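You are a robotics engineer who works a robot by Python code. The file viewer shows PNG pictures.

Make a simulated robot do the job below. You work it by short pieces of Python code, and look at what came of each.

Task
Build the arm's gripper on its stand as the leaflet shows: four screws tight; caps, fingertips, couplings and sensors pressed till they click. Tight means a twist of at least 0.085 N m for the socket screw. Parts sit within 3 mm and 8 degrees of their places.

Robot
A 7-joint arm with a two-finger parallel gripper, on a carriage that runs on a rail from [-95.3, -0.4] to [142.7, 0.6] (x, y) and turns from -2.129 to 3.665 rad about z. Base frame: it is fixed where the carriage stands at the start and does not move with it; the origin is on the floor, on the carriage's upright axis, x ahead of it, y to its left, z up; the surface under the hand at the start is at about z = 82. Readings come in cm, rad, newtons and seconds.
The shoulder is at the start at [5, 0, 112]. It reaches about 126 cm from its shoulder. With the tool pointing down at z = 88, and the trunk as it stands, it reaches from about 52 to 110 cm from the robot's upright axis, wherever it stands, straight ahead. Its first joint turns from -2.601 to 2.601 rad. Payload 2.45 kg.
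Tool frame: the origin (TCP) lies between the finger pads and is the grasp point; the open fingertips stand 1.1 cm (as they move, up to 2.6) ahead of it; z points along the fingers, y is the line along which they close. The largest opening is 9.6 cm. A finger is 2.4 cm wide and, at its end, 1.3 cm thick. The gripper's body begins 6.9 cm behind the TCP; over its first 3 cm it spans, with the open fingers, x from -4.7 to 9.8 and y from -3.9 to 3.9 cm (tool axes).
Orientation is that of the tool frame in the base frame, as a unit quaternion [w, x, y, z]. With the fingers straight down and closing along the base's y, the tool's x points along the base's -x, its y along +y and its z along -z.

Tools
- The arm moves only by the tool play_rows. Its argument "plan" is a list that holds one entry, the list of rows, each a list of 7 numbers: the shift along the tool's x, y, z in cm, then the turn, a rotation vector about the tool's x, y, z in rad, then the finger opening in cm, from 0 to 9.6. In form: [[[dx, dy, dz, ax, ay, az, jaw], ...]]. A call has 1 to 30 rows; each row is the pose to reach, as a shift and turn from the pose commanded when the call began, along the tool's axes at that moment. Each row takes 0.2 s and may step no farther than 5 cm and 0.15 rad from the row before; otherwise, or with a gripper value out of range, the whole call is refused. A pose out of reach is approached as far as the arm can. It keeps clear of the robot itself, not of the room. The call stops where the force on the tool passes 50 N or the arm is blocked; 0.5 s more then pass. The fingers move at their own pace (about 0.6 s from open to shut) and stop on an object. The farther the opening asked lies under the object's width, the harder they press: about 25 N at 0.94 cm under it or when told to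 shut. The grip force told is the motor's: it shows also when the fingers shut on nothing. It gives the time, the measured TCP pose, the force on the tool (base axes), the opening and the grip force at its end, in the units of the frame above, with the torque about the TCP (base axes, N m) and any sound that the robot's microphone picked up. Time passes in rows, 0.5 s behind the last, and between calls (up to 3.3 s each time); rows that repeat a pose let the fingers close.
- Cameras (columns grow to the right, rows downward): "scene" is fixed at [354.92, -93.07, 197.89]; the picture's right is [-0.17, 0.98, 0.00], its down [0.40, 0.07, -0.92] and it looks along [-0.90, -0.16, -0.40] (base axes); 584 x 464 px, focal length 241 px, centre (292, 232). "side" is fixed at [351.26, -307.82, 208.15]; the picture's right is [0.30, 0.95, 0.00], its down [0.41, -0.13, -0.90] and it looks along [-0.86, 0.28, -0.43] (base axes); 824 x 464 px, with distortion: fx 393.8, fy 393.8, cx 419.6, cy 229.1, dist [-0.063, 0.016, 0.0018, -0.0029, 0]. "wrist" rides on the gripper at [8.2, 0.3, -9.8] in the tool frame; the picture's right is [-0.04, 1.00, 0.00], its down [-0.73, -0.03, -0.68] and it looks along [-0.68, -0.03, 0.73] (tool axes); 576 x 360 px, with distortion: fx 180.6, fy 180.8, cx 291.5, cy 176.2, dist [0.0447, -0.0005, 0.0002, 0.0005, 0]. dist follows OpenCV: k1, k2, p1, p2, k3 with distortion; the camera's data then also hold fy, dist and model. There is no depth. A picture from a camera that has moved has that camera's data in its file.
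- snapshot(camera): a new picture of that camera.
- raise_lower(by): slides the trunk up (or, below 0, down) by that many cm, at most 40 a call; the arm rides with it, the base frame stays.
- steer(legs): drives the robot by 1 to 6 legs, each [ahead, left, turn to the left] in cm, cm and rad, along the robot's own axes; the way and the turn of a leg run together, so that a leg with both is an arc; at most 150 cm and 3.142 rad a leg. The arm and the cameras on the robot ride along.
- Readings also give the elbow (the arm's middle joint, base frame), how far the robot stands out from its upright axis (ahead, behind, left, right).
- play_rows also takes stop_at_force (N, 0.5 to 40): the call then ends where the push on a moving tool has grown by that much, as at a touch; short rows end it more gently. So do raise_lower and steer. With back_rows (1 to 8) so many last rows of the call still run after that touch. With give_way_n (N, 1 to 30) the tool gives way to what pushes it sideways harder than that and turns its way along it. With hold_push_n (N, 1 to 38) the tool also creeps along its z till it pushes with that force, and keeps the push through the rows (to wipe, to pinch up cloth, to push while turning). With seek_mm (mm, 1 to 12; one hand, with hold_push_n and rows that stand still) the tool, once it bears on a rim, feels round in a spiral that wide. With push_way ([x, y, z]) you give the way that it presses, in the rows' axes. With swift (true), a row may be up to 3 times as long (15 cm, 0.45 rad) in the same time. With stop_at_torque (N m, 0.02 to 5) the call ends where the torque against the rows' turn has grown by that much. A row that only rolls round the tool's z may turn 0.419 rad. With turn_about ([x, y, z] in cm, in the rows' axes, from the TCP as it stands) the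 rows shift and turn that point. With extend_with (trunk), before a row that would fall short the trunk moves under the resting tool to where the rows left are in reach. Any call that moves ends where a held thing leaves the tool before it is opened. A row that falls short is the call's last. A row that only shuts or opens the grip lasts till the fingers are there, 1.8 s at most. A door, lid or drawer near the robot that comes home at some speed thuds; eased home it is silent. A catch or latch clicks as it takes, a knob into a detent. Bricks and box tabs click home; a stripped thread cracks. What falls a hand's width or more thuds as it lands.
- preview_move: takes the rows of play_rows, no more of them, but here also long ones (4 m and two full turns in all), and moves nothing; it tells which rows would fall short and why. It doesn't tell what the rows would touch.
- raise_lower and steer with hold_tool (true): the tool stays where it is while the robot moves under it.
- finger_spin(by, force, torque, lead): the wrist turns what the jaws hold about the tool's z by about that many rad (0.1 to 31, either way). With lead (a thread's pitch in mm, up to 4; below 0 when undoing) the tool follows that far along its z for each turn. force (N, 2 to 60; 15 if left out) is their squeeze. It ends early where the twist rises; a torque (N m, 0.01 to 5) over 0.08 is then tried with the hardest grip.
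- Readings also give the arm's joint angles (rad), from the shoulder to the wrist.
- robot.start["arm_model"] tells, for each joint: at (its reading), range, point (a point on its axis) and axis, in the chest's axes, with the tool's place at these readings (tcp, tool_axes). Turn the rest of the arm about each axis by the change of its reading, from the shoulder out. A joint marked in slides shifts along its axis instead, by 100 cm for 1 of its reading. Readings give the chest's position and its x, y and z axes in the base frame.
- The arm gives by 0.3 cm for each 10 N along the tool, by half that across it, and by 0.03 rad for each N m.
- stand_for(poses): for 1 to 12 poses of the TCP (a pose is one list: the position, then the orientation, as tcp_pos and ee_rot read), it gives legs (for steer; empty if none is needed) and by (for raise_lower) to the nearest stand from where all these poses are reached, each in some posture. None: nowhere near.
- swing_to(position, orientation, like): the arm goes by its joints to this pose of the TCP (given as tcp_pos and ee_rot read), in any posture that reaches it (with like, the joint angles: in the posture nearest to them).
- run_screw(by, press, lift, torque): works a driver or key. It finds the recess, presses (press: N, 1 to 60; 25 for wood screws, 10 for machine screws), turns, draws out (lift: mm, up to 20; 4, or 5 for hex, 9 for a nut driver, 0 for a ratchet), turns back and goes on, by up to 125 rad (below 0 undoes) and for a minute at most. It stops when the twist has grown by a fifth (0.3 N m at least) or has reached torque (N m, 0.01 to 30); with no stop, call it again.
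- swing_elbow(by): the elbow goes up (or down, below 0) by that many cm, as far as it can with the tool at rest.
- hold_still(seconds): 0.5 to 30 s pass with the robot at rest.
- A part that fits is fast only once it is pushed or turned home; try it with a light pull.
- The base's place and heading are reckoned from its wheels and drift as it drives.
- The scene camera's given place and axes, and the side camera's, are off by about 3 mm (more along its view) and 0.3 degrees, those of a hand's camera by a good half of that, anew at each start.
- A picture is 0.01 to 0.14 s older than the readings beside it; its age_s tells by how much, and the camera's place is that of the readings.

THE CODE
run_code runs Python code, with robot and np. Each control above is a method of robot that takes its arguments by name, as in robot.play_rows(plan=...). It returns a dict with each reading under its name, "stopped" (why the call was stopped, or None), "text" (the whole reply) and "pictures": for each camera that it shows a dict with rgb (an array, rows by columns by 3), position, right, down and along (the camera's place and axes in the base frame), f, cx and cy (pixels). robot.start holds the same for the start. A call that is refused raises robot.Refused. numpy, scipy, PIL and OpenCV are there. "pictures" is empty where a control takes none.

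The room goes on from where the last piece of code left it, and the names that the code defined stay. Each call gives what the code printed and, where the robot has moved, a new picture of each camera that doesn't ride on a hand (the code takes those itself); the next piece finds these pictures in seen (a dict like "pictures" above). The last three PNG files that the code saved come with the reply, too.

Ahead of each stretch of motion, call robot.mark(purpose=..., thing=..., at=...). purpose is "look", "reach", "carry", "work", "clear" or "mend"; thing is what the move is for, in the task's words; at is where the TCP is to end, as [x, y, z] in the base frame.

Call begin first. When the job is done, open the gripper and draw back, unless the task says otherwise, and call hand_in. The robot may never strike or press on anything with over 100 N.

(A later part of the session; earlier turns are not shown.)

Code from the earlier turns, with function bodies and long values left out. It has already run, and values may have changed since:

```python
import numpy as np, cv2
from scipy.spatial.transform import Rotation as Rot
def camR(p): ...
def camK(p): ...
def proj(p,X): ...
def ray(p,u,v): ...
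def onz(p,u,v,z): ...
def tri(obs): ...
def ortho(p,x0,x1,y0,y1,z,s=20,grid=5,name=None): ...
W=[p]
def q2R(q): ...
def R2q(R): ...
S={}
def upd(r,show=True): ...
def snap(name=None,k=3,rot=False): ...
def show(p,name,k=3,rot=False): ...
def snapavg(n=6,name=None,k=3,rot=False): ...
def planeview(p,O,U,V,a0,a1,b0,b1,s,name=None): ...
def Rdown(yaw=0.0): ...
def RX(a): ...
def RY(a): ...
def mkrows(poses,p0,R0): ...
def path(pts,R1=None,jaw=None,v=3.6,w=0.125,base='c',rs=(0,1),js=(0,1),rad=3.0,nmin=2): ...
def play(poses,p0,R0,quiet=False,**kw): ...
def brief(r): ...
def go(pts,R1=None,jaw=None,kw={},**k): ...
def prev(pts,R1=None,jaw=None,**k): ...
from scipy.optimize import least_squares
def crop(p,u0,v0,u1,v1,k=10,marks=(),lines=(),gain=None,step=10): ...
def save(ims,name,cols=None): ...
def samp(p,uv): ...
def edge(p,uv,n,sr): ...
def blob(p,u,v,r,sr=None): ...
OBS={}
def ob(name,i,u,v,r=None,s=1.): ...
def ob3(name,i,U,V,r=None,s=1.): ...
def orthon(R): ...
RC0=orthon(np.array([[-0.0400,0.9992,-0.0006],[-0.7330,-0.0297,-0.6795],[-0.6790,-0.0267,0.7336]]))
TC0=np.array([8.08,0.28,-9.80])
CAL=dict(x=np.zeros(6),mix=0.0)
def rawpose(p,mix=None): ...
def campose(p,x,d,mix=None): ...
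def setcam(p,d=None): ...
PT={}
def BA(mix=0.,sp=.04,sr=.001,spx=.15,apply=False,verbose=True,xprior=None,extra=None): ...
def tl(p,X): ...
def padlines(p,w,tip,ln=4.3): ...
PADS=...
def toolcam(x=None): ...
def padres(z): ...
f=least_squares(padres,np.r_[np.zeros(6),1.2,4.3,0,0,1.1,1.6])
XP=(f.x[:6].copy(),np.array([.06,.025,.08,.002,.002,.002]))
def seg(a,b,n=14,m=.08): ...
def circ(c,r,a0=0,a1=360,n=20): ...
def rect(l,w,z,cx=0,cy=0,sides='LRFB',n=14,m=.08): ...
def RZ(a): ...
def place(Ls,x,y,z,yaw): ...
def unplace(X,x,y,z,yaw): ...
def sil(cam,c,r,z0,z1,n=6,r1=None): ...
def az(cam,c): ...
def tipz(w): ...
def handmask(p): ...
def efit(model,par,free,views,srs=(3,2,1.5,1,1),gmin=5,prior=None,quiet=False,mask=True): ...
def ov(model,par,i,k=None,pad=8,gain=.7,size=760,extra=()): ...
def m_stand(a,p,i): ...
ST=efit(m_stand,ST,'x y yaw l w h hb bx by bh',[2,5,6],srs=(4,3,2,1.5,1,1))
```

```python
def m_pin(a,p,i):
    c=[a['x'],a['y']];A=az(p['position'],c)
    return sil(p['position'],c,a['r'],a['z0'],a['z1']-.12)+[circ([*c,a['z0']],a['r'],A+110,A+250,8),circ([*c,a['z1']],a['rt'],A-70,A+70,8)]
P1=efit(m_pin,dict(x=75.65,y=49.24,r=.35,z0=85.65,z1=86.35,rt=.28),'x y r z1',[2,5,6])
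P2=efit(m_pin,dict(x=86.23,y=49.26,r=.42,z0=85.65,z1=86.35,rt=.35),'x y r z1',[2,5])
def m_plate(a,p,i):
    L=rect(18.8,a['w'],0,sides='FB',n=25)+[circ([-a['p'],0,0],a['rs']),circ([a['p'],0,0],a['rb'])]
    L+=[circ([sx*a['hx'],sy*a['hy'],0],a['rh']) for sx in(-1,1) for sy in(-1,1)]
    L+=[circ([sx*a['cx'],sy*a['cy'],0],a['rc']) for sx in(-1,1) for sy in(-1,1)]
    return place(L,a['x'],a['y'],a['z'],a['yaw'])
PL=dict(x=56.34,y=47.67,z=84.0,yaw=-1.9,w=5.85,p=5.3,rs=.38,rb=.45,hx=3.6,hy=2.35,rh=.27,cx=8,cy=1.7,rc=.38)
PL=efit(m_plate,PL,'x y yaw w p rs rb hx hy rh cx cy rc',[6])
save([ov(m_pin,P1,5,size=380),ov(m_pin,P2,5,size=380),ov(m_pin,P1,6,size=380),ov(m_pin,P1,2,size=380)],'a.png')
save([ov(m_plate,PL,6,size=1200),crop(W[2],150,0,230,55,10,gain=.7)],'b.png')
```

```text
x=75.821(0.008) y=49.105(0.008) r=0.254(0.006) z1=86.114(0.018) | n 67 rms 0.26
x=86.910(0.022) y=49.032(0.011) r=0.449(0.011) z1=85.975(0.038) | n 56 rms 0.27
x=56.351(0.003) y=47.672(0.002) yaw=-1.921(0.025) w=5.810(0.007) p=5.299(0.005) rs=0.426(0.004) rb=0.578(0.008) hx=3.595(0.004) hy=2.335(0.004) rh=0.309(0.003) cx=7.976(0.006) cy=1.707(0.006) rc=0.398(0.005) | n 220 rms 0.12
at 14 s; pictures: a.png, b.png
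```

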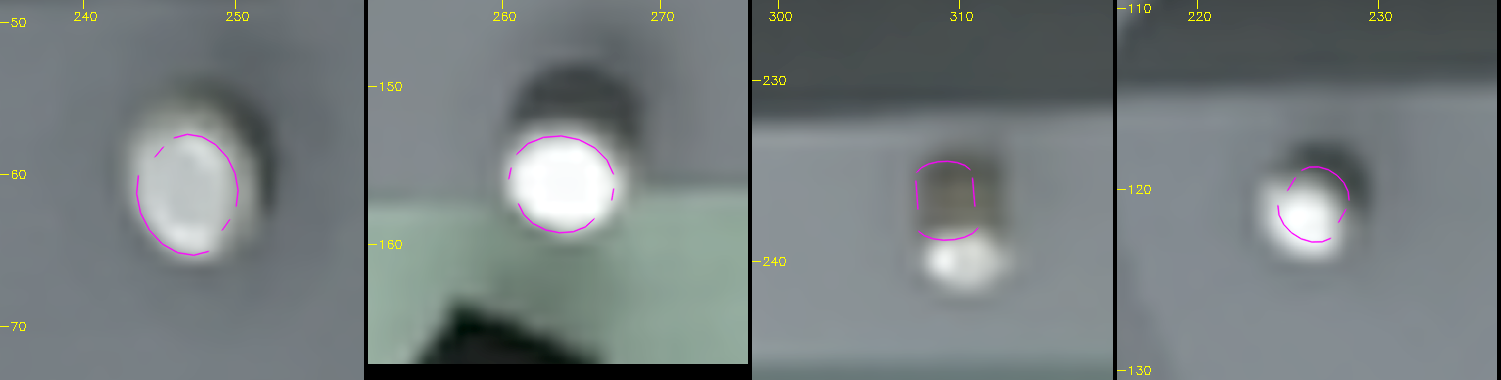

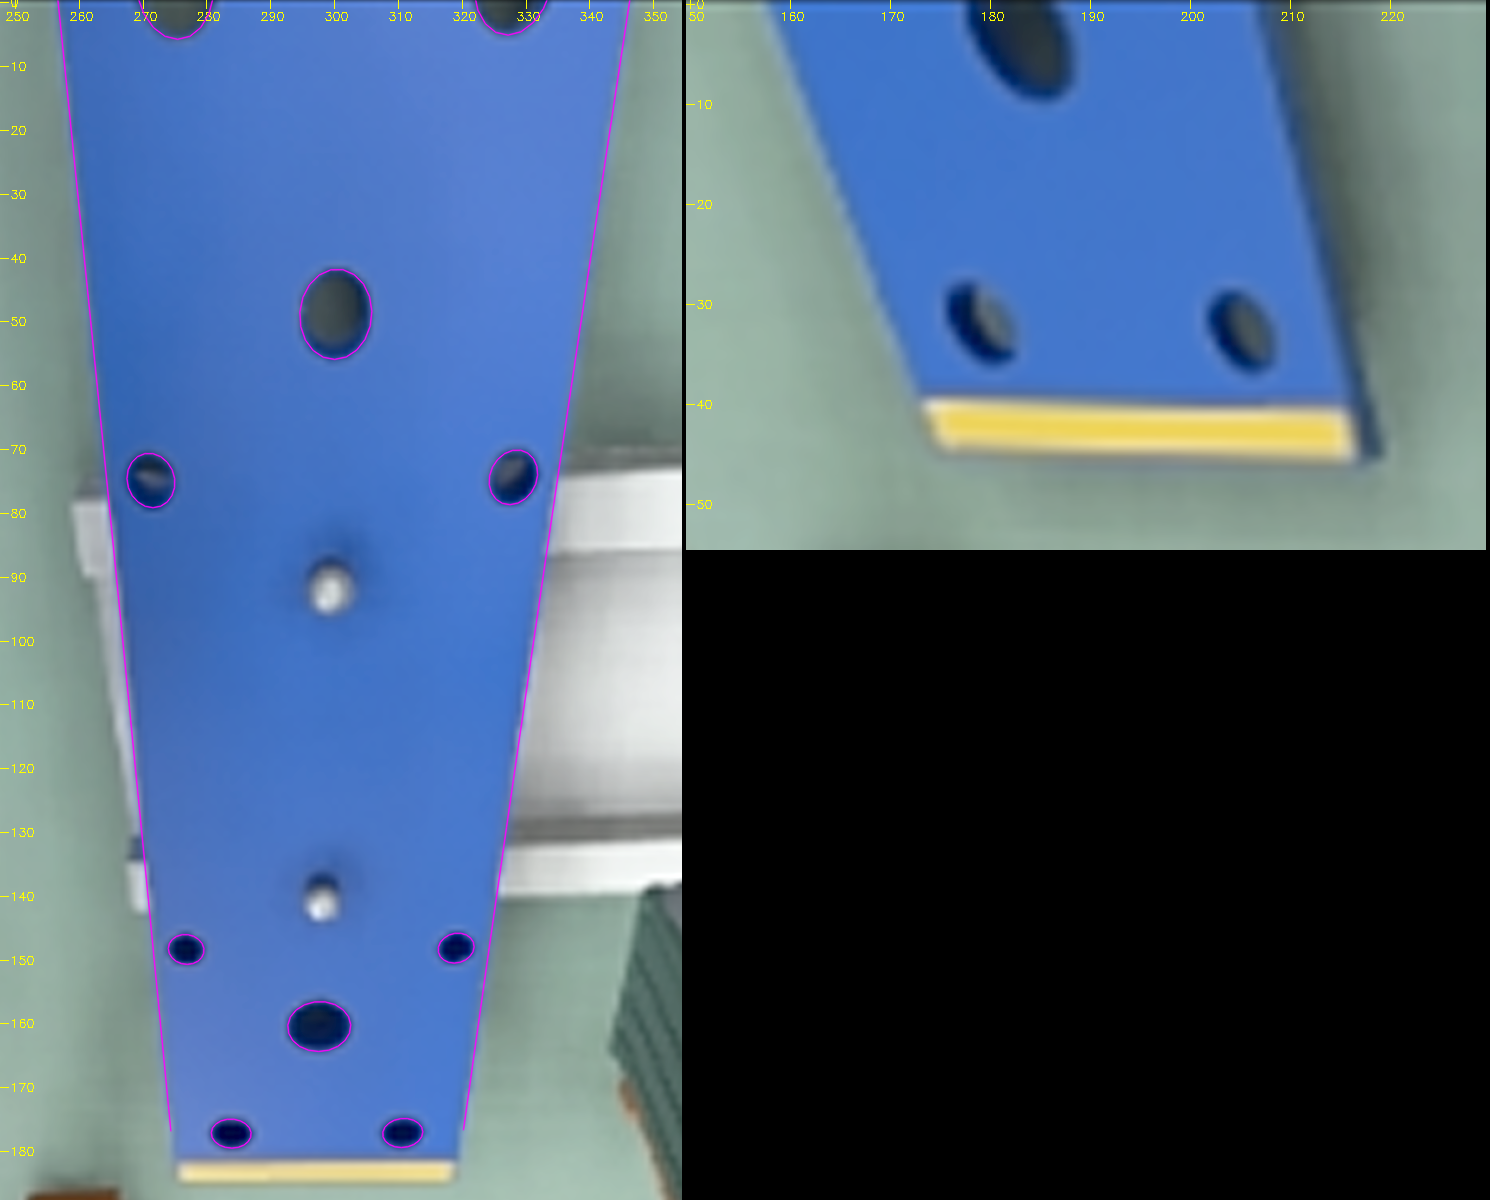

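```python
def look(name=None,n=6,k=3):
    p=snapavg(n,name,k); setcam(p); S['p']=p['T'].copy(); S['R']=p['TR'].copy(); print('  T',p['T'].round(3),'rot',np.degrees(Rot.from_matrix(p['TR']@Rdown(0).T).as_rotvec()).round(2),'T-cmd',(p['T']-S['cp']).round(3)); p['cp']=S['cp'].copy();p['cR']=S['cR'].copy();p['q']=S['r']['joint angles']; return p
def grip(j,**kw):
    r=robot.play_rows(plan=[[[0,0,0,0,0,0,float(j)]]],**kw); upd(r,False); S['jaw']=j; brief(r); return r
print(tri([(W[5],247.2,60.9),(W[2],226.0,121.9),(W[6],310.2,240.0)]),tri([(W[5],263.9,156.0),(W[2],240.3,169.4)]))
S['p']=W[6]['T'].copy();S['R']=W[6]['TR'].copy()
robot.mark(purpose="reach",thing="blue base plate",at=[56.35,47.67,85.2])
go([[56.35,47.67,88],[56.35,47.67,85.2]],Rdown(-1.92),jaw=7.2,base='m',rs=(0,.6),v=2)
p=look('w.png')
```

```text
(array([75.70014156, 49.23584311, 86.53243394]), [[-0.3, 0.26], [0.01, -0.11], [0.16, -0.01]]) (array([86.28293871, 49.22734936, 86.53585629]), [[-0.07, -0.12], [0.04, 0.07]])
time_s: 15.0 | tcp_pos: [56.36, 47.63, 85.41] | ee_rot: [-0.003, 0.017, 1.0, -0.001] | force: [0.1, -0.1, 0.5] | wrist_torque: [-0.02, -0.01, -0.02] | gripper_width: 7.24 | grip_force: 0.0 | joint angles: [-1.138, 1.473, 0.058, 0.005, 0.003, -1.478, 1.18] | joints allow a turn about the tool's z of: [1.745, -4.189]
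  meas-cmd [ 0.11 -0.07  0.11] [-0.0015  0.0021  0.0015]
W 7 sd 2.22
  T [56.346 47.58  85.388] rot [-0.14  0.29 -1.97] T-cmd [ 0.097 -0.115  0.091]
at 15 s; pictures: scene, side, w.png
```

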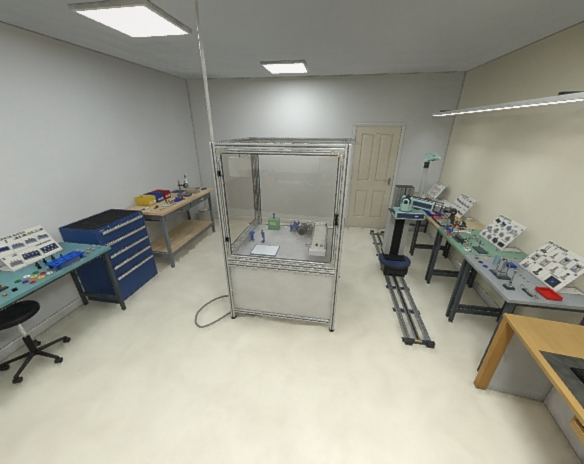

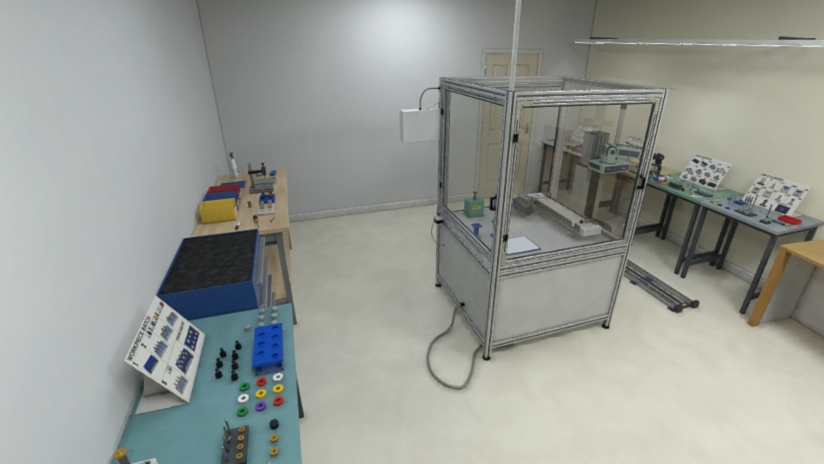

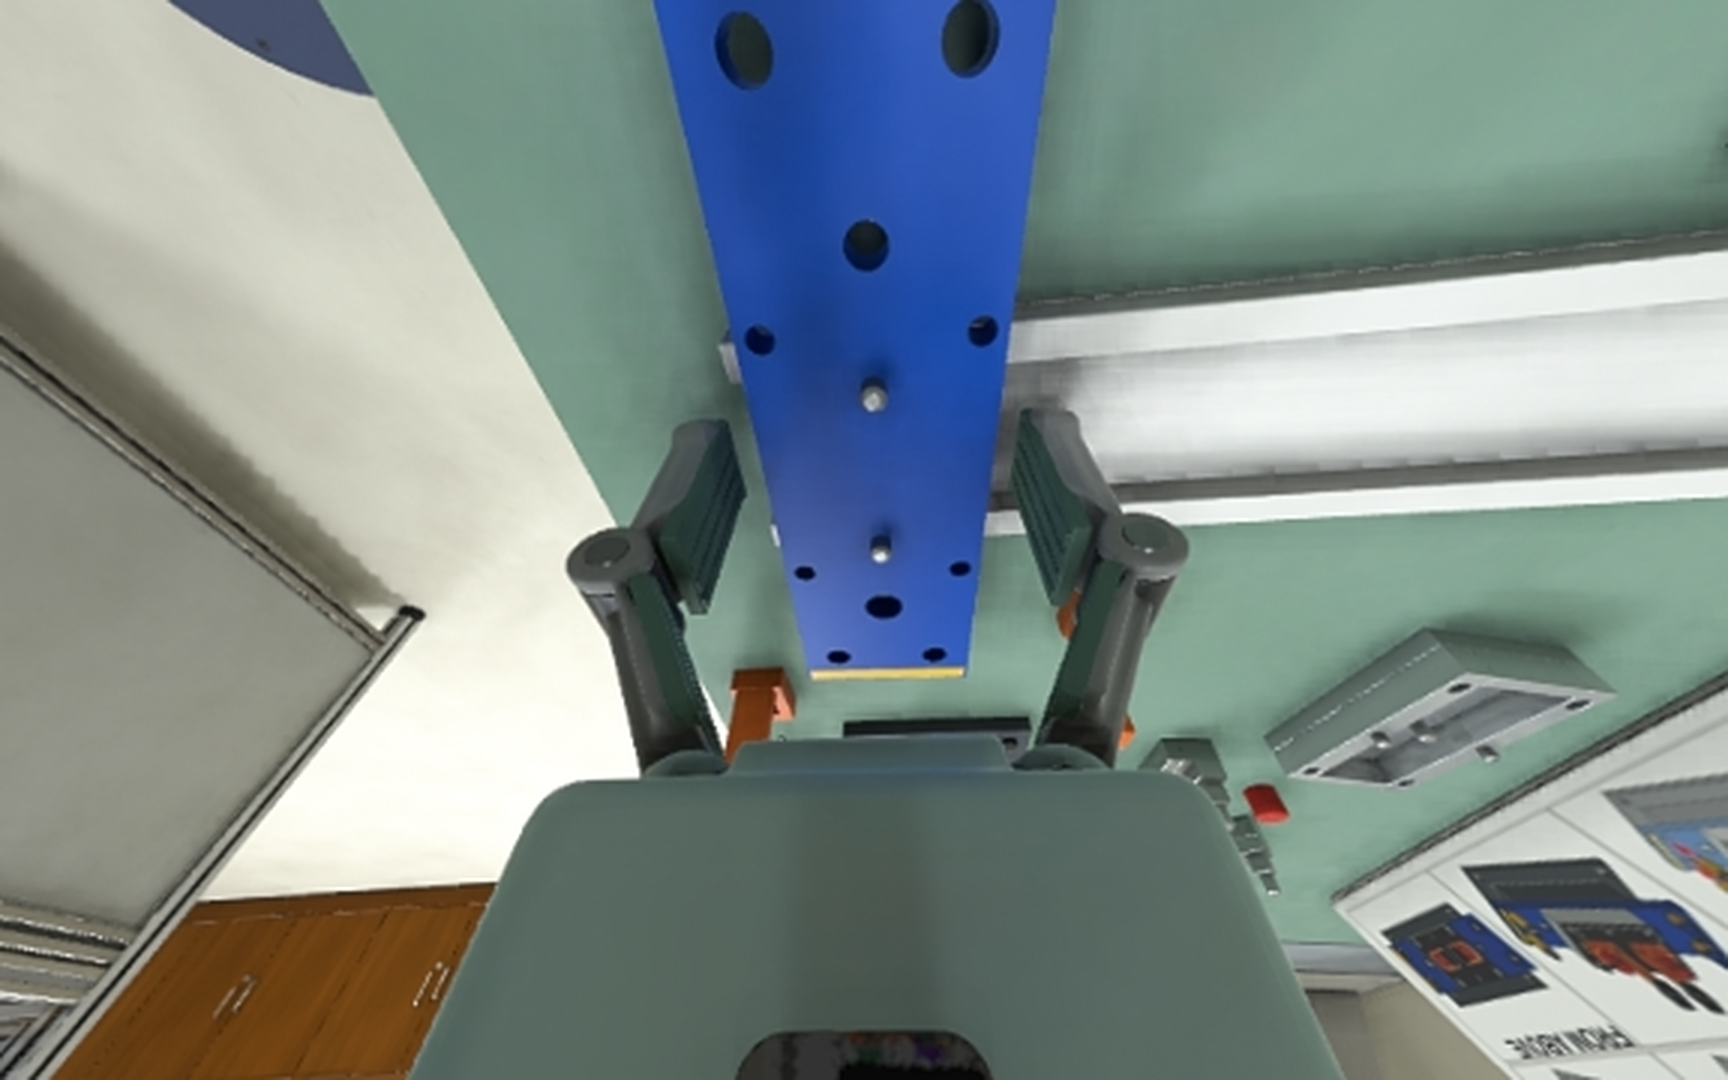

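```python
def autob(i,names,rad):
    for n in names:
        uv=proj(W[i],PT[n]); 
        if not(4<uv[0]<572 and 4<uv[1]<356) or handmask(W[i])[int(uv[1]),int(uv[0])]: continue
        e=np.linalg.norm(proj(W[i],circ(PT[n],rad))-uv,axis=1).mean(); c=ob(n,i,*uv,e); print(n,(c-uv).round(2),end='; ')
    print()
autob(7,['pl_s'],.43);autob(7,['pl_b'],.58);autob(7,['pl_mr','pl_pr','ho_1','ho_2','ho_3'],.31);autob(7,['pl_yf','pl_yr'],.4)
ob3('pl_mf',7,759,340,14);ob3('pl_pf',7,804,573,8)
P=BA(.5,sp=.03,sr=.0007,apply=True,xprior=XP)
PL=efit(m_plate,PL,'x y z yaw w p rs rb hx hy rh cx cy rc',[6,7])
robot.mark(purpose="reach",thing="blue base plate",at=[56.35,47.6,85.4])
grip(4.7)
p=look('w.png')
PLg=efit(m_plate,PL,'x y z yaw',[8])
```

```text
pl_s [-0.94  2.3 ]; 
pl_b [-0.53  1.56]; 
pl_mr [-0.75  2.17]; pl_pr [-0.56  1.45]; ho_1 [ 0.64 -0.45]; ho_2 [ 0.58 -0.51]; ho_3 [-0.27  0.99]; 
pl_yf [-0.43  3.27]; pl_yr [-0.52  1.21]; 
mix 0.5 cost 107.3 dof 55 x [ 0.196   0.0755 -0.0556  0.0037  0.0031  0.0006] sd [0.0599 0.025  0.08   0.0015 0.0013 0.0013]
0 [ 0.299 -0.037 -0.002] [0.0001 0.0001 0.0005] rms 0.07 pl_yr [ 0.07 -0.2 ]
2 [-0.019 -0.019  0.023] [-0.0002  0.0006 -0.0002] rms 0.08 pl_yf [-0.31  0.06]
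5 [-0.003 -0.003 -0.001] [-0.0001 -0.0002  0.0002] rms 0.05 ho_3 [-0.16 -0.02]
6 [0.04  0.001 0.034] [-0.0005 -0.0002  0.0011] rms 0.26 pl_yf [0.05 1.06]
7 [-0.019  0.021 -0.053] [ 0.0003 -0.     -0.0011] rms 0.26 ho_1 [-0.2   0.86]
x=56.291(0.009) y=47.625(0.002) z=84.154(0.014) yaw=-1.908(0.015) w=5.757(0.008) p=5.234(0.007) rs=0.420(0.003) rb=0.569(0.005) hx=3.551(0.005) hy=2.315(0.004) rh=0.306(0.002) cx=7.905(0.009) cy=1.694(0.003) rc=0.420(0.002) | n 466 rms 0.18
time_s: 15.7 | tcp_pos: [56.35, 47.63, 85.46] | ee_rot: [-0.002, 0.017, 1.0, 0.0] | force: [-0.4, 0.5, 1.1] | mean force: [-0.35, 0.2, 1.08] | wrist_torque: [0.11, -0.07, -0.01] | gripper_width: 5.79 | grip_force: 24.8 | joint angles: [-1.138, 1.475, 0.058, 0.005, 0.003, -1.478, 1.18] | joints allow a turn about the tool's z of: [1.745, -4.189]
  meas-cmd [ 0.1  -0.07  0.16] [0.0005 0.0001 0.0015]
W 8 sd 2.71
  T [56.338 47.575 85.434] rot [-0.06  0.23 -1.96] T-cmd [ 0.088 -0.12   0.137]
x=56.323(0.002) y=47.542(0.002) z=84.216(0.004) yaw=-2.048(0.018) | n 235 rms 0.17
at 16 s; pictures: scene, side, w.png
```

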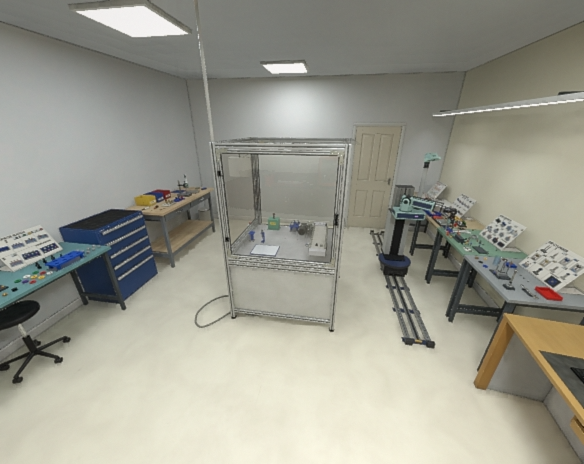

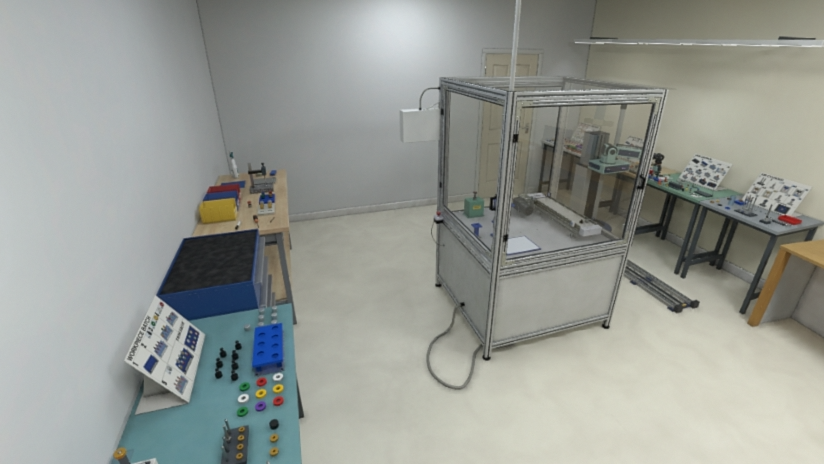

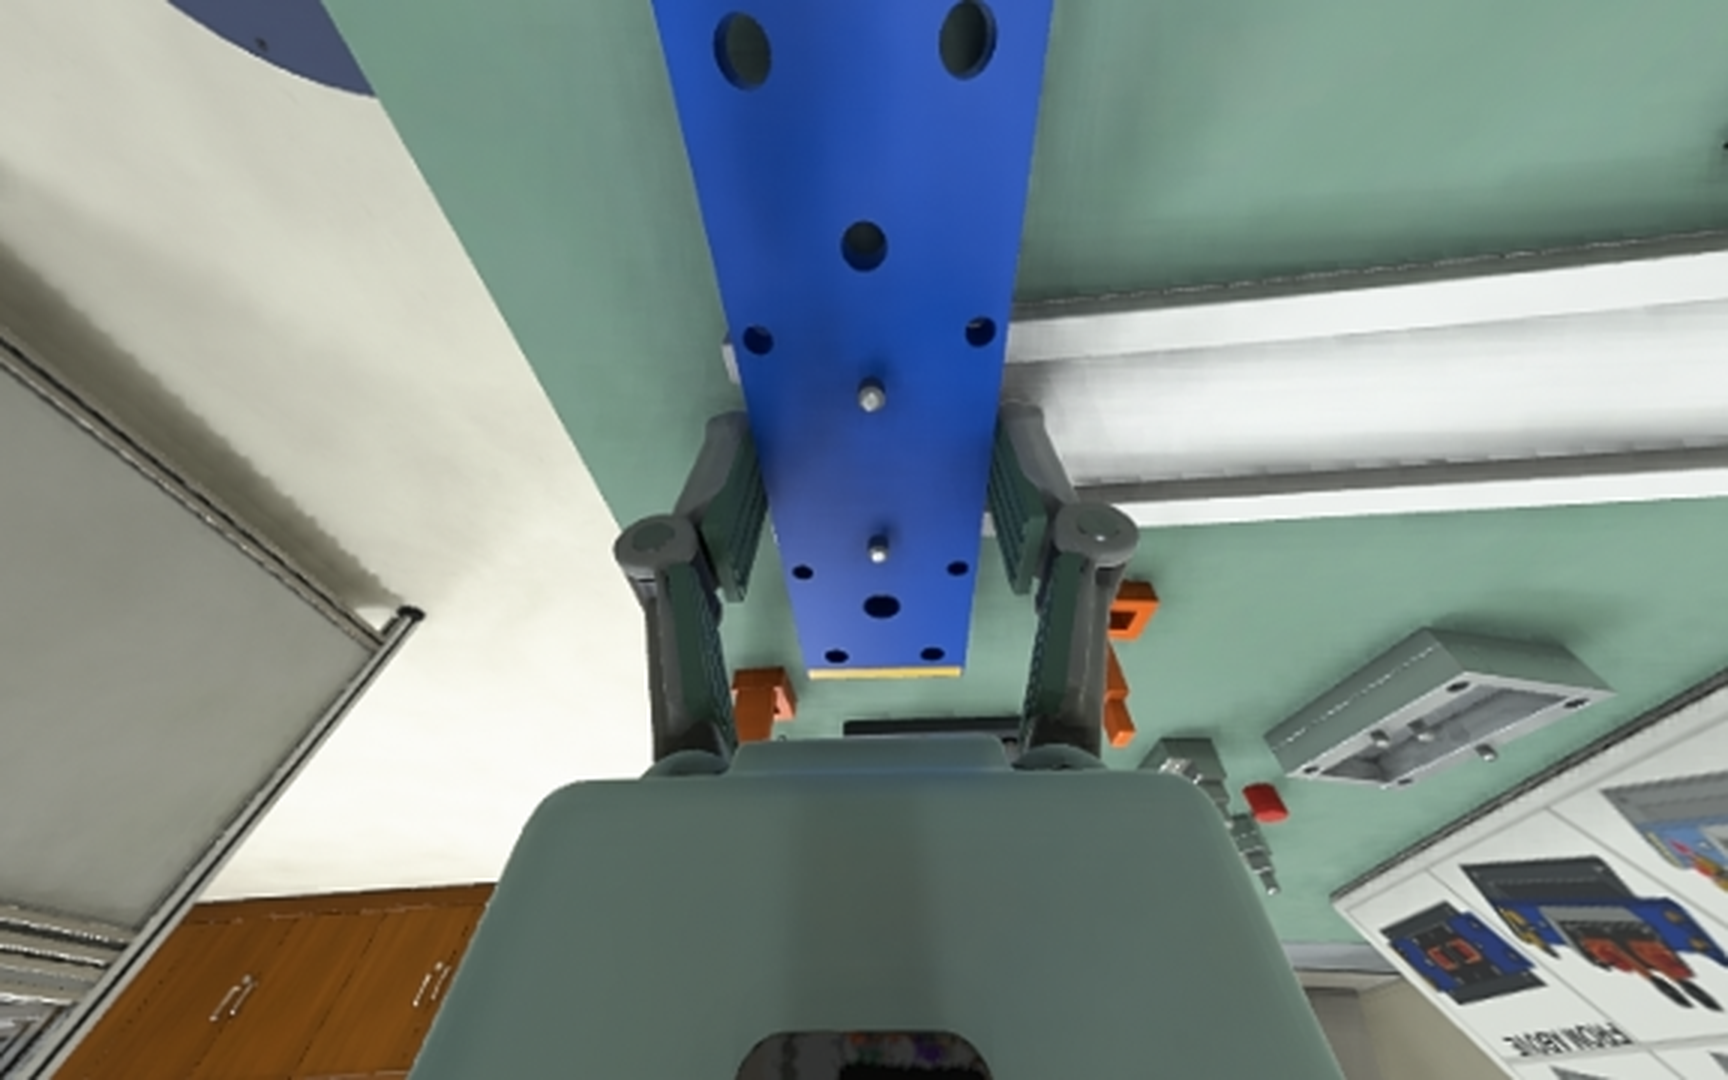

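```python
def showobs(i,names,r=8,k=12):
    ims=[]
    for n in names:
        if i in OBS[n]:
            c=OBS[n][i][0];u,v=np.round(c);im=crop(W[i],u-r,v-r,u+r,v+r,k,marks=[c],gain=.7,step=1000);cv2.putText(im,'%s %d'%(n,i),(2,12),0,.45,(255,255,0),1);ims.append(im)
    return ims
save(showobs(7,OBS)+showobs(6,OBS),'a.png',cols=8)
```

```text
at 16 s; pictures: a.png
```

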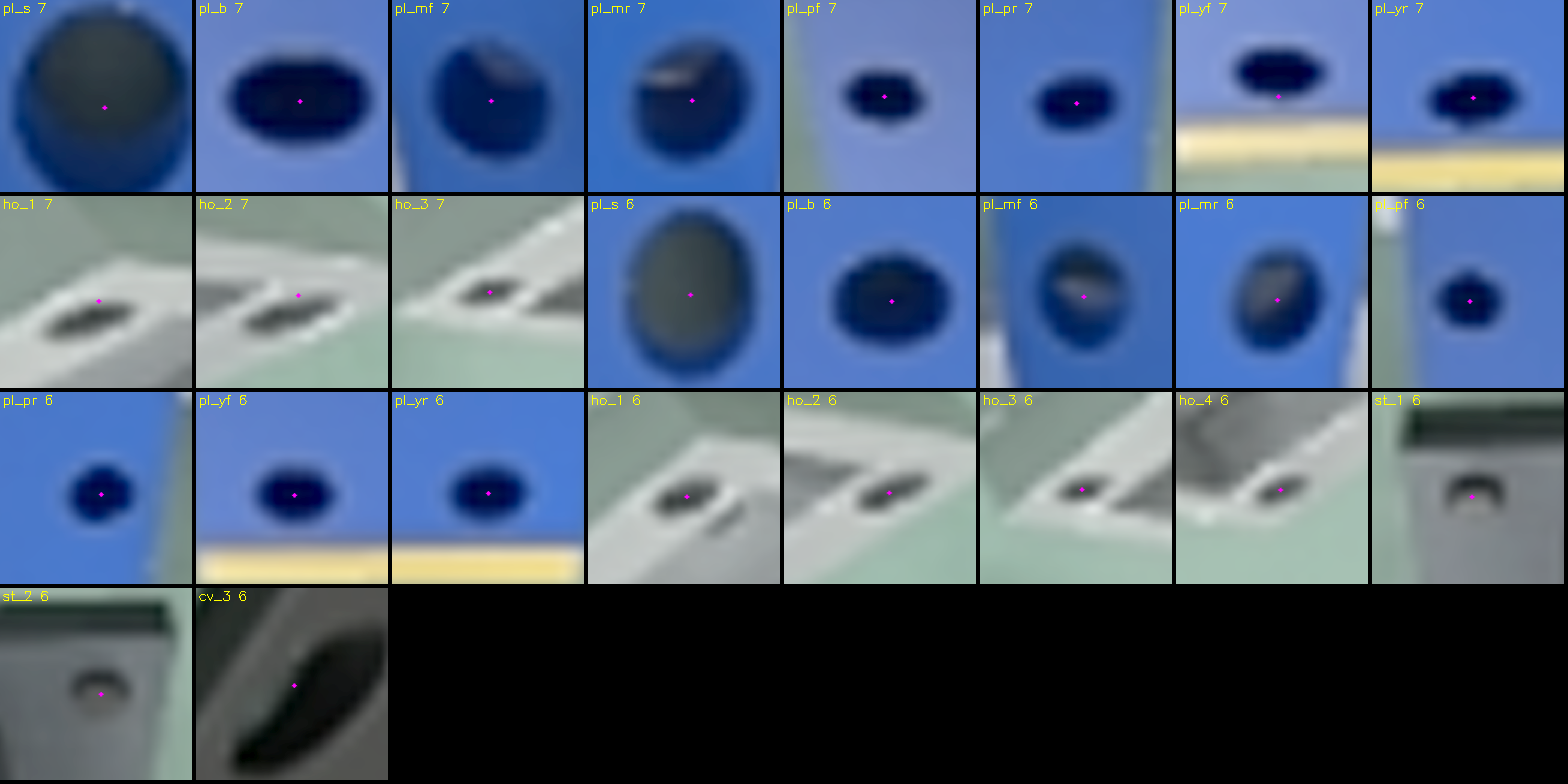

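```python
from scipy import ndimage as ndi
def tblob(p,u,v,r,fn=lambda I:-I.mean(-1),frac=.5,seed=2.):
    g=np.arange(-2*r-2,2*r+2.01,.125);U,V=np.meshgrid(u+g,v+g);I=fn(samp(p,np.stack([U,V],-1)));D=np.hypot(U-u,V-v)
    j=np.unravel_index(np.argmax(np.where(D<seed,I,-1e9)),I.shape);D=np.hypot(U-u,V-v)
    bg=np.median(I[(D>r+.7)&(D<r+2)]);m=I>bg+frac*(I[j]-bg)
    lab,_=ndi.label(m);m=ndi.binary_fill_holes(lab==lab[j]);return np.array([U[m].mean(),V[m].mean()]),np.sqrt(m.sum()/np.pi)*.125
def obt(n,i,u,v,r,s=1.,**k):
    c,rr=tblob(W[i],u,v,r,**k);OBS.setdefault(n,{})[i]=(c,s);print(n,i,c.round(2),round(rr,1),end='; ');return c
c=OBS['pl_yf'][7][0];obt('pl_yf',7,c[0],c[1]-2,3)
c=OBS['ho_1'][7][0];obt('ho_1',7,c[0]-.7,c[1]+1.6,3)
c=OBS['ho_2'][7][0];obt('ho_2',7,c[0]-.7,c[1]+1.6,3)
c=OBS['ho_3'][7][0];obt('ho_3',7,c[0],c[1],2)
del OBS['cv_3']; PT.pop('cv_3',None)
for n in ('st_1','st_2','st_4'):
    for i in OBS[n]: OBS[n][i]=(OBS[n][i][0],2.)
for n,l in dict(pin1=[(5,247.2,60.9),(2,226.0,121.9),(6,310.2,240.0)],pin2=[(5,263.9,156.0),(2,240.3,169.4)]).items():
    for i,u,v in l: ob(n,i,u,v,s=1.5)
print()
for m in (0,1): BA(m,sp=.04,sr=.001,xprior=XP,verbose=False)
P=BA(.5,sp=.03,sr=.0007,apply=True,xprior=XP)
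for n,x in P.items(): print(n,x.round(2),end='; ')
print()
PL=efit(m_plate,PL,'x y z yaw w p rs rb hx hy rh cx cy rc',[6,7])
ST=efit(m_stand,ST,'x y yaw l w h hb bx by bh',[2,5,6])
PLg=efit(m_plate,PL,'x y z yaw',[8])
```

```text
pl_yf 7 [279.11 218.57] 2.7; ho_1 7 [485.98 228.87] 1.8; ho_2 7 [525.16 234.48] 1.9; ho_3 7 [436.65 256.51] 1.4; 
mix 0 cost 35.8 dof 58 x [ 0.1991  0.0753 -0.0565  0.0027  0.0018 -0.0008] sd [0.0599 0.025  0.08   0.0016 0.0015 0.0015]
mix 1 cost 27.5 dof 58 x [ 0.1926  0.0754 -0.0557  0.0019  0.0015  0.0005] sd [0.0599 0.025  0.08   0.0016 0.0015 0.0015]
mix 0.5 cost 33.3 dof 58 x [ 0.1966  0.075  -0.055   0.0027  0.0017 -0.0002] sd [0.0599 0.025  0.08   0.0015 0.0013 0.0013]
0 [ 0.208 -0.045 -0.003] [0.0001 0.0001 0.0017] rms 0.13 pl_yf [ 0.01 -0.4 ]
2 [-0.006 -0.022 -0.01 ] [-0.0002  0.0001 -0.0005] rms 0.07 pin1 [ 0.02 -0.19]
5 [0.008 0.    0.02 ] [ 0.0001 -0.0001  0.0002] rms 0.05 pin1 [-0.11  0.1 ]
6 [ 0.034 -0.006  0.037] [-0.0002 -0.0002  0.0004] rms 0.07 pin1 [ 0.2  -0.01]
7 [-0.037  0.028 -0.044] [-0.0001  0.0001  0.    ] rms 0.03 pl_b [ 0.04 -0.09]
pl_s [51.05 47.81 84.17]; pl_b [61.63 47.47 84.07]; pl_mf [52.68 45.44 84.14]; pl_mr [52.81 50.08 84.16]; pl_pf [59.85 45.21 84.1 ]; pl_pr [59.99 49.85 84.09]; pl_yf [64.31 45.68 84.04]; pl_yr [64.41 49.08 84.01]; ho_1 [67.75 67.94 83.76]; ho_2 [68.99 72.41 83.75]; ho_3 [74.7  66.03 83.72]; ho_4 [75.94 70.54 83.69]; st_1 [73.94 45.69 82.67]; st_2 [73.91 52.73 82.67]; ho_r [74.14 68.58 82.55]; st_4 [87.74 52.75 82.93]; rk1 [99.99 56.58 82.94]; rk2 [103.5   56.59  83.02]; rk3 [106.94  56.6   83.08]; rk4 [110.9   56.61  82.85]; rk6 [103.73  61.02  82.81]; rk8 [110.45  60.95  83.09]; pin1 [75.66 49.24 86.58]; pin2 [86.29 49.21 86.52]; 
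x=56.327(0.008) y=47.644(0.002) z=84.124(0.014) yaw=-1.834(0.015) w=5.777(0.008) p=5.257(0.006) rs=0.423(0.003) rb=0.574(0.005) hx=3.567(0.005) hy=2.323(0.004) rh=0.306(0.002) cx=7.942(0.008) cy=1.700(0.003) rc=0.422(0.002) | n 466 rms 0.16
x=80.903(0.005) y=49.242(0.004) yaw=0.234(0.039) l=12.202(0.013) w=4.247(0.012) h=3.744(0.012) hb=0.547(0.012) bx=7.000(0.006) by=3.506(0.006) bh=0.002(0.016) | n 357 rms 0.24
x=56.372(0.002) y=47.555(0.002) z=84.181(0.004) yaw=-2.011(0.018) | n 235 rms 0.16
at 16 s; pictures: none, as the robot has not moved
```

```python
def inhand(p,x,y,z,yaw): return p['TR'].T@(np.array([x,y,z])-p['T']),p['TR'].T@RZ(yaw)
def tcpfor(H,x,y,z,yaw):
    R=RZ(yaw)@H[1].T; return np.array([x,y,z])-R@H[0],R
H=inhand(W[8],PLg['x'],PLg['y'],PLg['z'],PLg['yaw']);print(H[0])
C0=np.array([80.92,49.235]);Y0=0.08
t,R=tcpfor(H,*C0,87.95,Y0);print(t)
robot.mark(purpose="carry",thing="blue base plate",at=[80.9,49.25,87.9])
go([[56.3,47.65,90.6],[t[0],t[1],90.6],t],R,rs=(.2,.8),v=3,rad=2.5)
p=look('w.png')
PLh=efit(m_plate,{**PLg,'x':C0[0],'y':C0[1],'z':87.95,'yaw':0},'x y z yaw',[9])
```

```text
[-0.03997735 -0.01726661  1.25296864]
[80.88495813 49.25368423 89.20309604]
time_s: 18.9 | tcp_pos: [80.95, 49.2, 89.06] | ee_rot: [-0.003, 0.001, 1.0, 0.001] | force: [-0.1, -0.5, -2.4] | wrist_torque: [-0.01, -0.02, 0.03] | gripper_width: 5.79 | grip_force: 24.7 | joint angles: [-0.81, 1.552, 0.131, 0.082, 0.003, -1.555, 0.819] | joints allow a turn about the tool's z of: [2.094, -3.84]
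  meas-cmd [ 0.07 -0.05 -0.14] [ 0.0032  0.002  -0.0043]
W 9 sd 5.14
  T [80.967 49.233 89.068] rot [ 0.07  0.36 -0.12] T-cmd [ 0.082 -0.021 -0.135]
x=81.000(0.002) y=49.217(0.002) z=87.810(0.005) yaw=-0.162(0.018) | n 232 rms 0.19
at 19 s; pictures: scene, side, w.png
```

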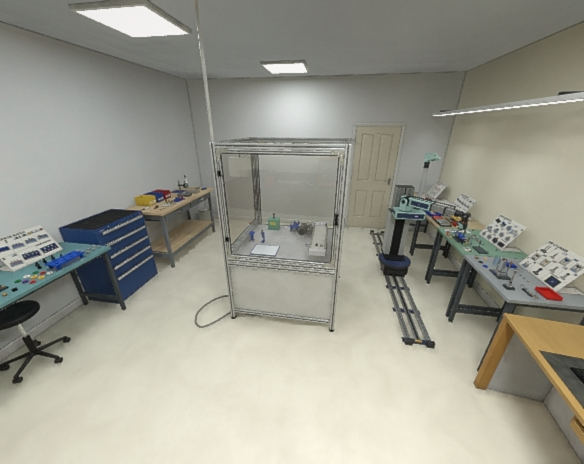

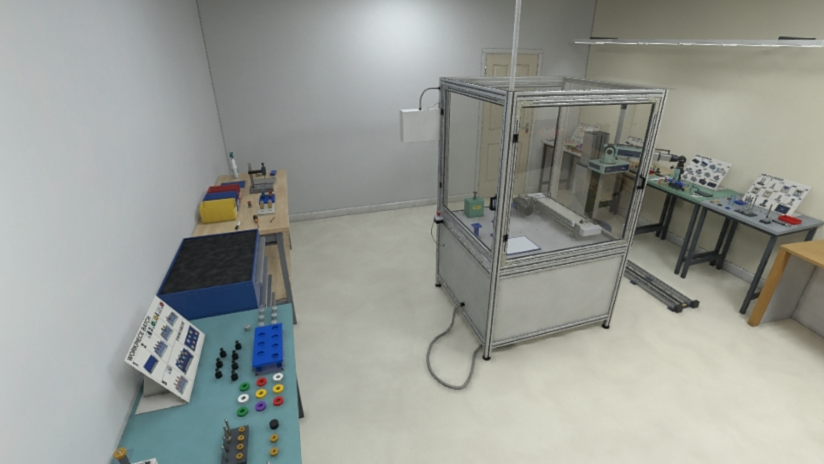

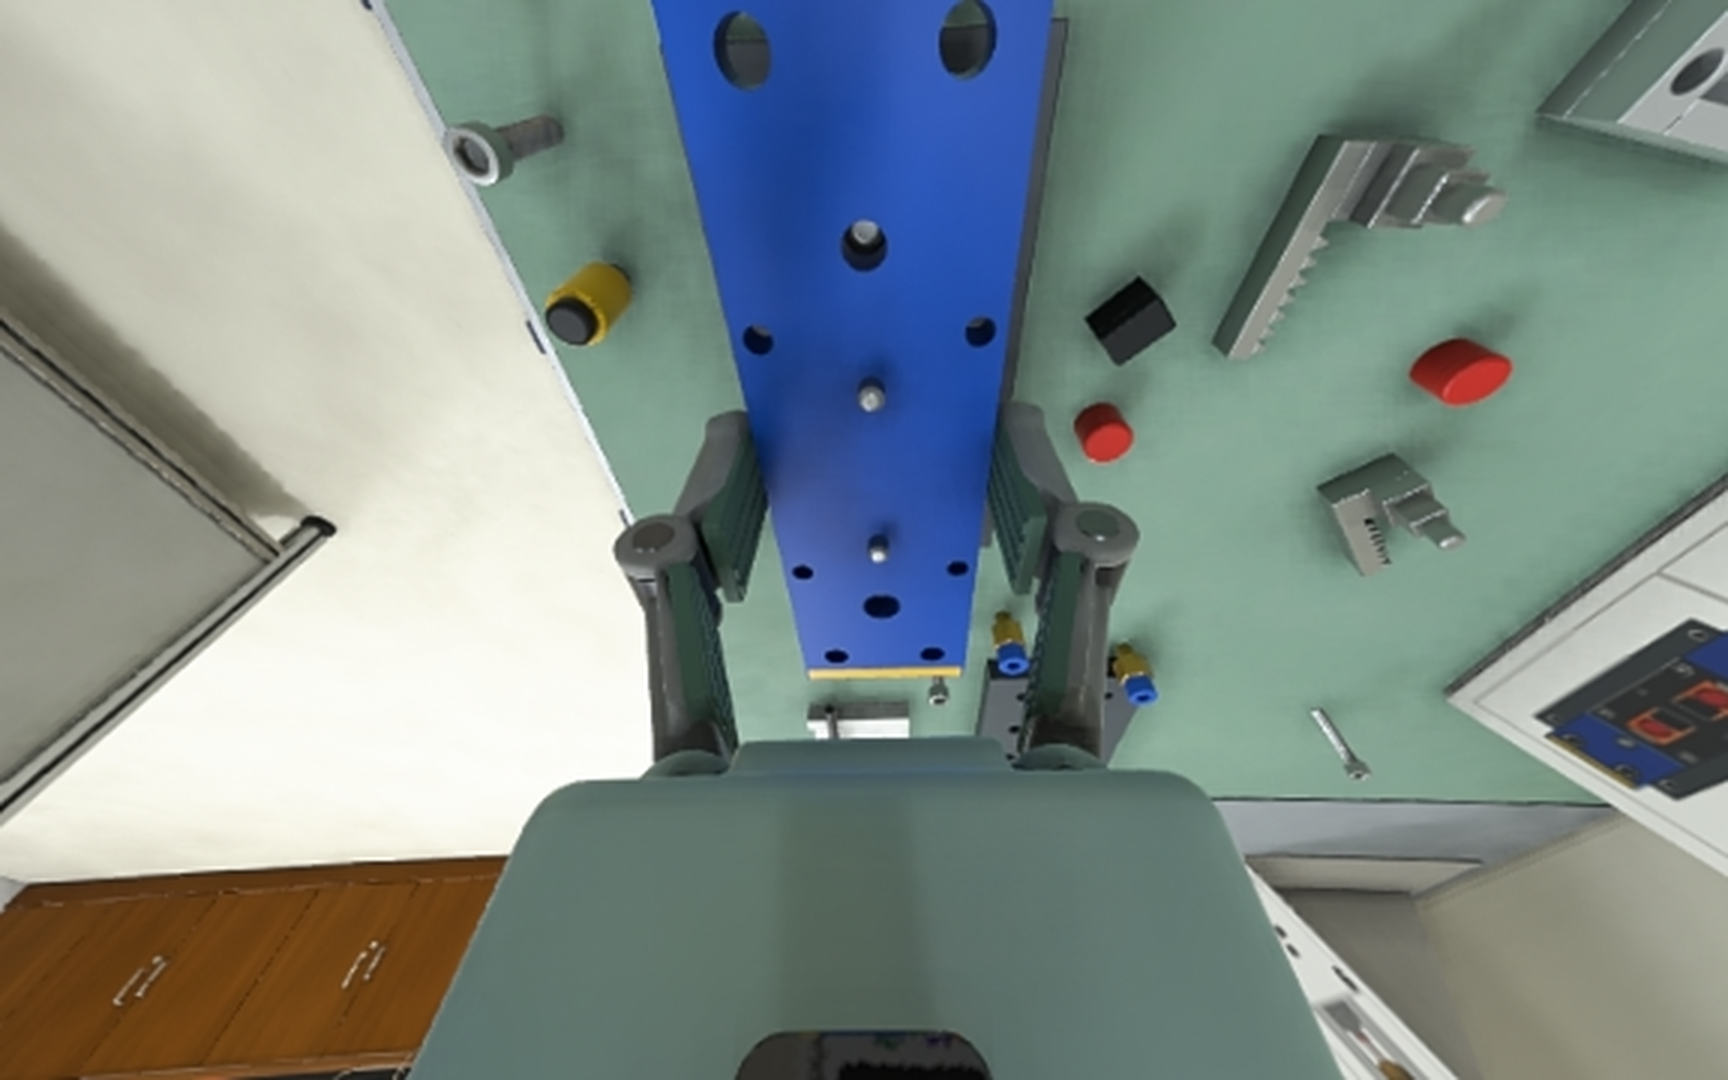

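```python
p=W[9]
save([crop(p,275,68,302,95,28,marks=[proj(p,PT['pin1']),proj(p,[PLh['x']-5.28,PLh['y']+.015,86.55])],lines=[proj(p,circ([PLh['x']-5.28,PLh['y']+.015,z],.425)) for z in(87.81,86.91)],gain=.7),
      crop(p,335,0,365,30,25,lines=[proj(p,L) for L in place(rect(16,9,.55),ST['x'],ST['y'],82,ST['yaw'])],gain=.7)],'a.png')
c,r_=tblob(p,287.7,77,3.3,fn=lambda I:I.mean(-1));print(c,r_,onz(p,*c,86.55))
```

```text
[290.1148754  73.8669343] 6.109159856727393 [75.65465705 49.37024028 86.55      ]
at 19 s; pictures: a.png
```

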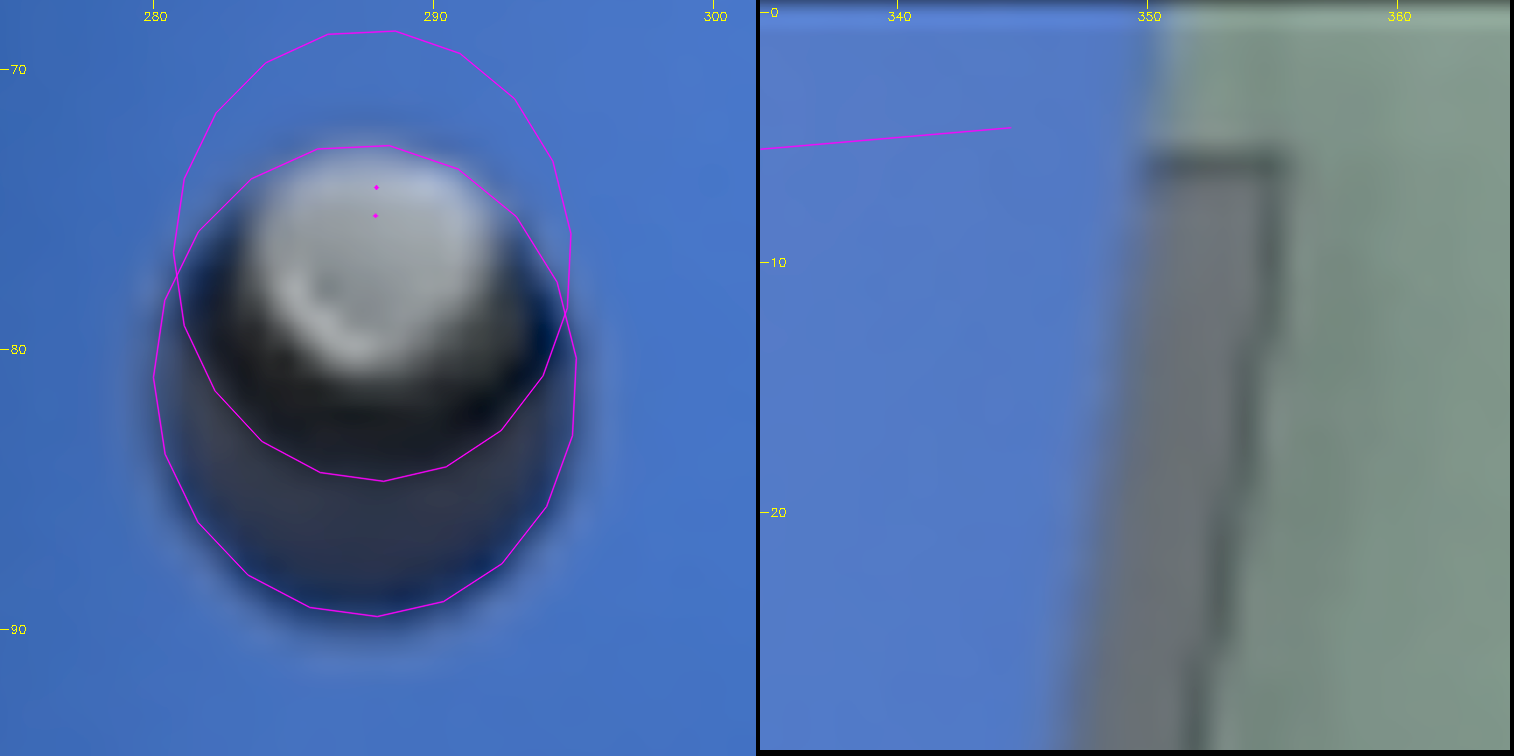

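```python
def down(z,f=6,step=.25,dxy=(0,0),R=None,jaw=None,**kw):
    p=S['p'];t=np.array([p[0]+dxy[0],p[1]+dxy[1],z])
    return go([t],R,jaw,base='m',v=step,kw=dict(stop_at_force=f,**kw))
r=down(87.55,f=8,dxy=(-.03,0))
p=look('w.png')
PLh=efit(m_plate,{**PLh,'z':p['T'][2]-1.26},'x y z yaw',[len(W)-1])
```

```text
time_s: 20.5 | tcp_pos: [80.79, 49.26, 88.88] | ee_rot: [-0.004, -0.002, 1.0, 0.001] | force: [-0.7, 2.9, -4.0] | wrist_torque: [0.04, 0.06, 0.13] | gripper_width: 5.79 | grip_force: 24.9 | joint angles: [-0.81, 1.548, 0.131, 0.082, 0.007, -1.552, 0.813] | joints allow a turn about the tool's z of: [2.094, -3.84] | stopped in row 6: the force on the tool changed by as much as was asked; the commanded pose now lies on the row's line, as far along as the tool got
  meas-cmd [0. 0. 0.] [0. 0. 0.]
W 10 sd 5.51
  T [80.808 49.241 88.85 ] rot [0.13 0.48 0.18] T-cmd [ 0.018 -0.019 -0.03 ]
x=80.840(0.003) y=49.227(0.002) z=87.586(0.005) yaw=0.133(0.019) | n 233 rms 0.21
at 21 s; pictures: scene, side, w.png
```

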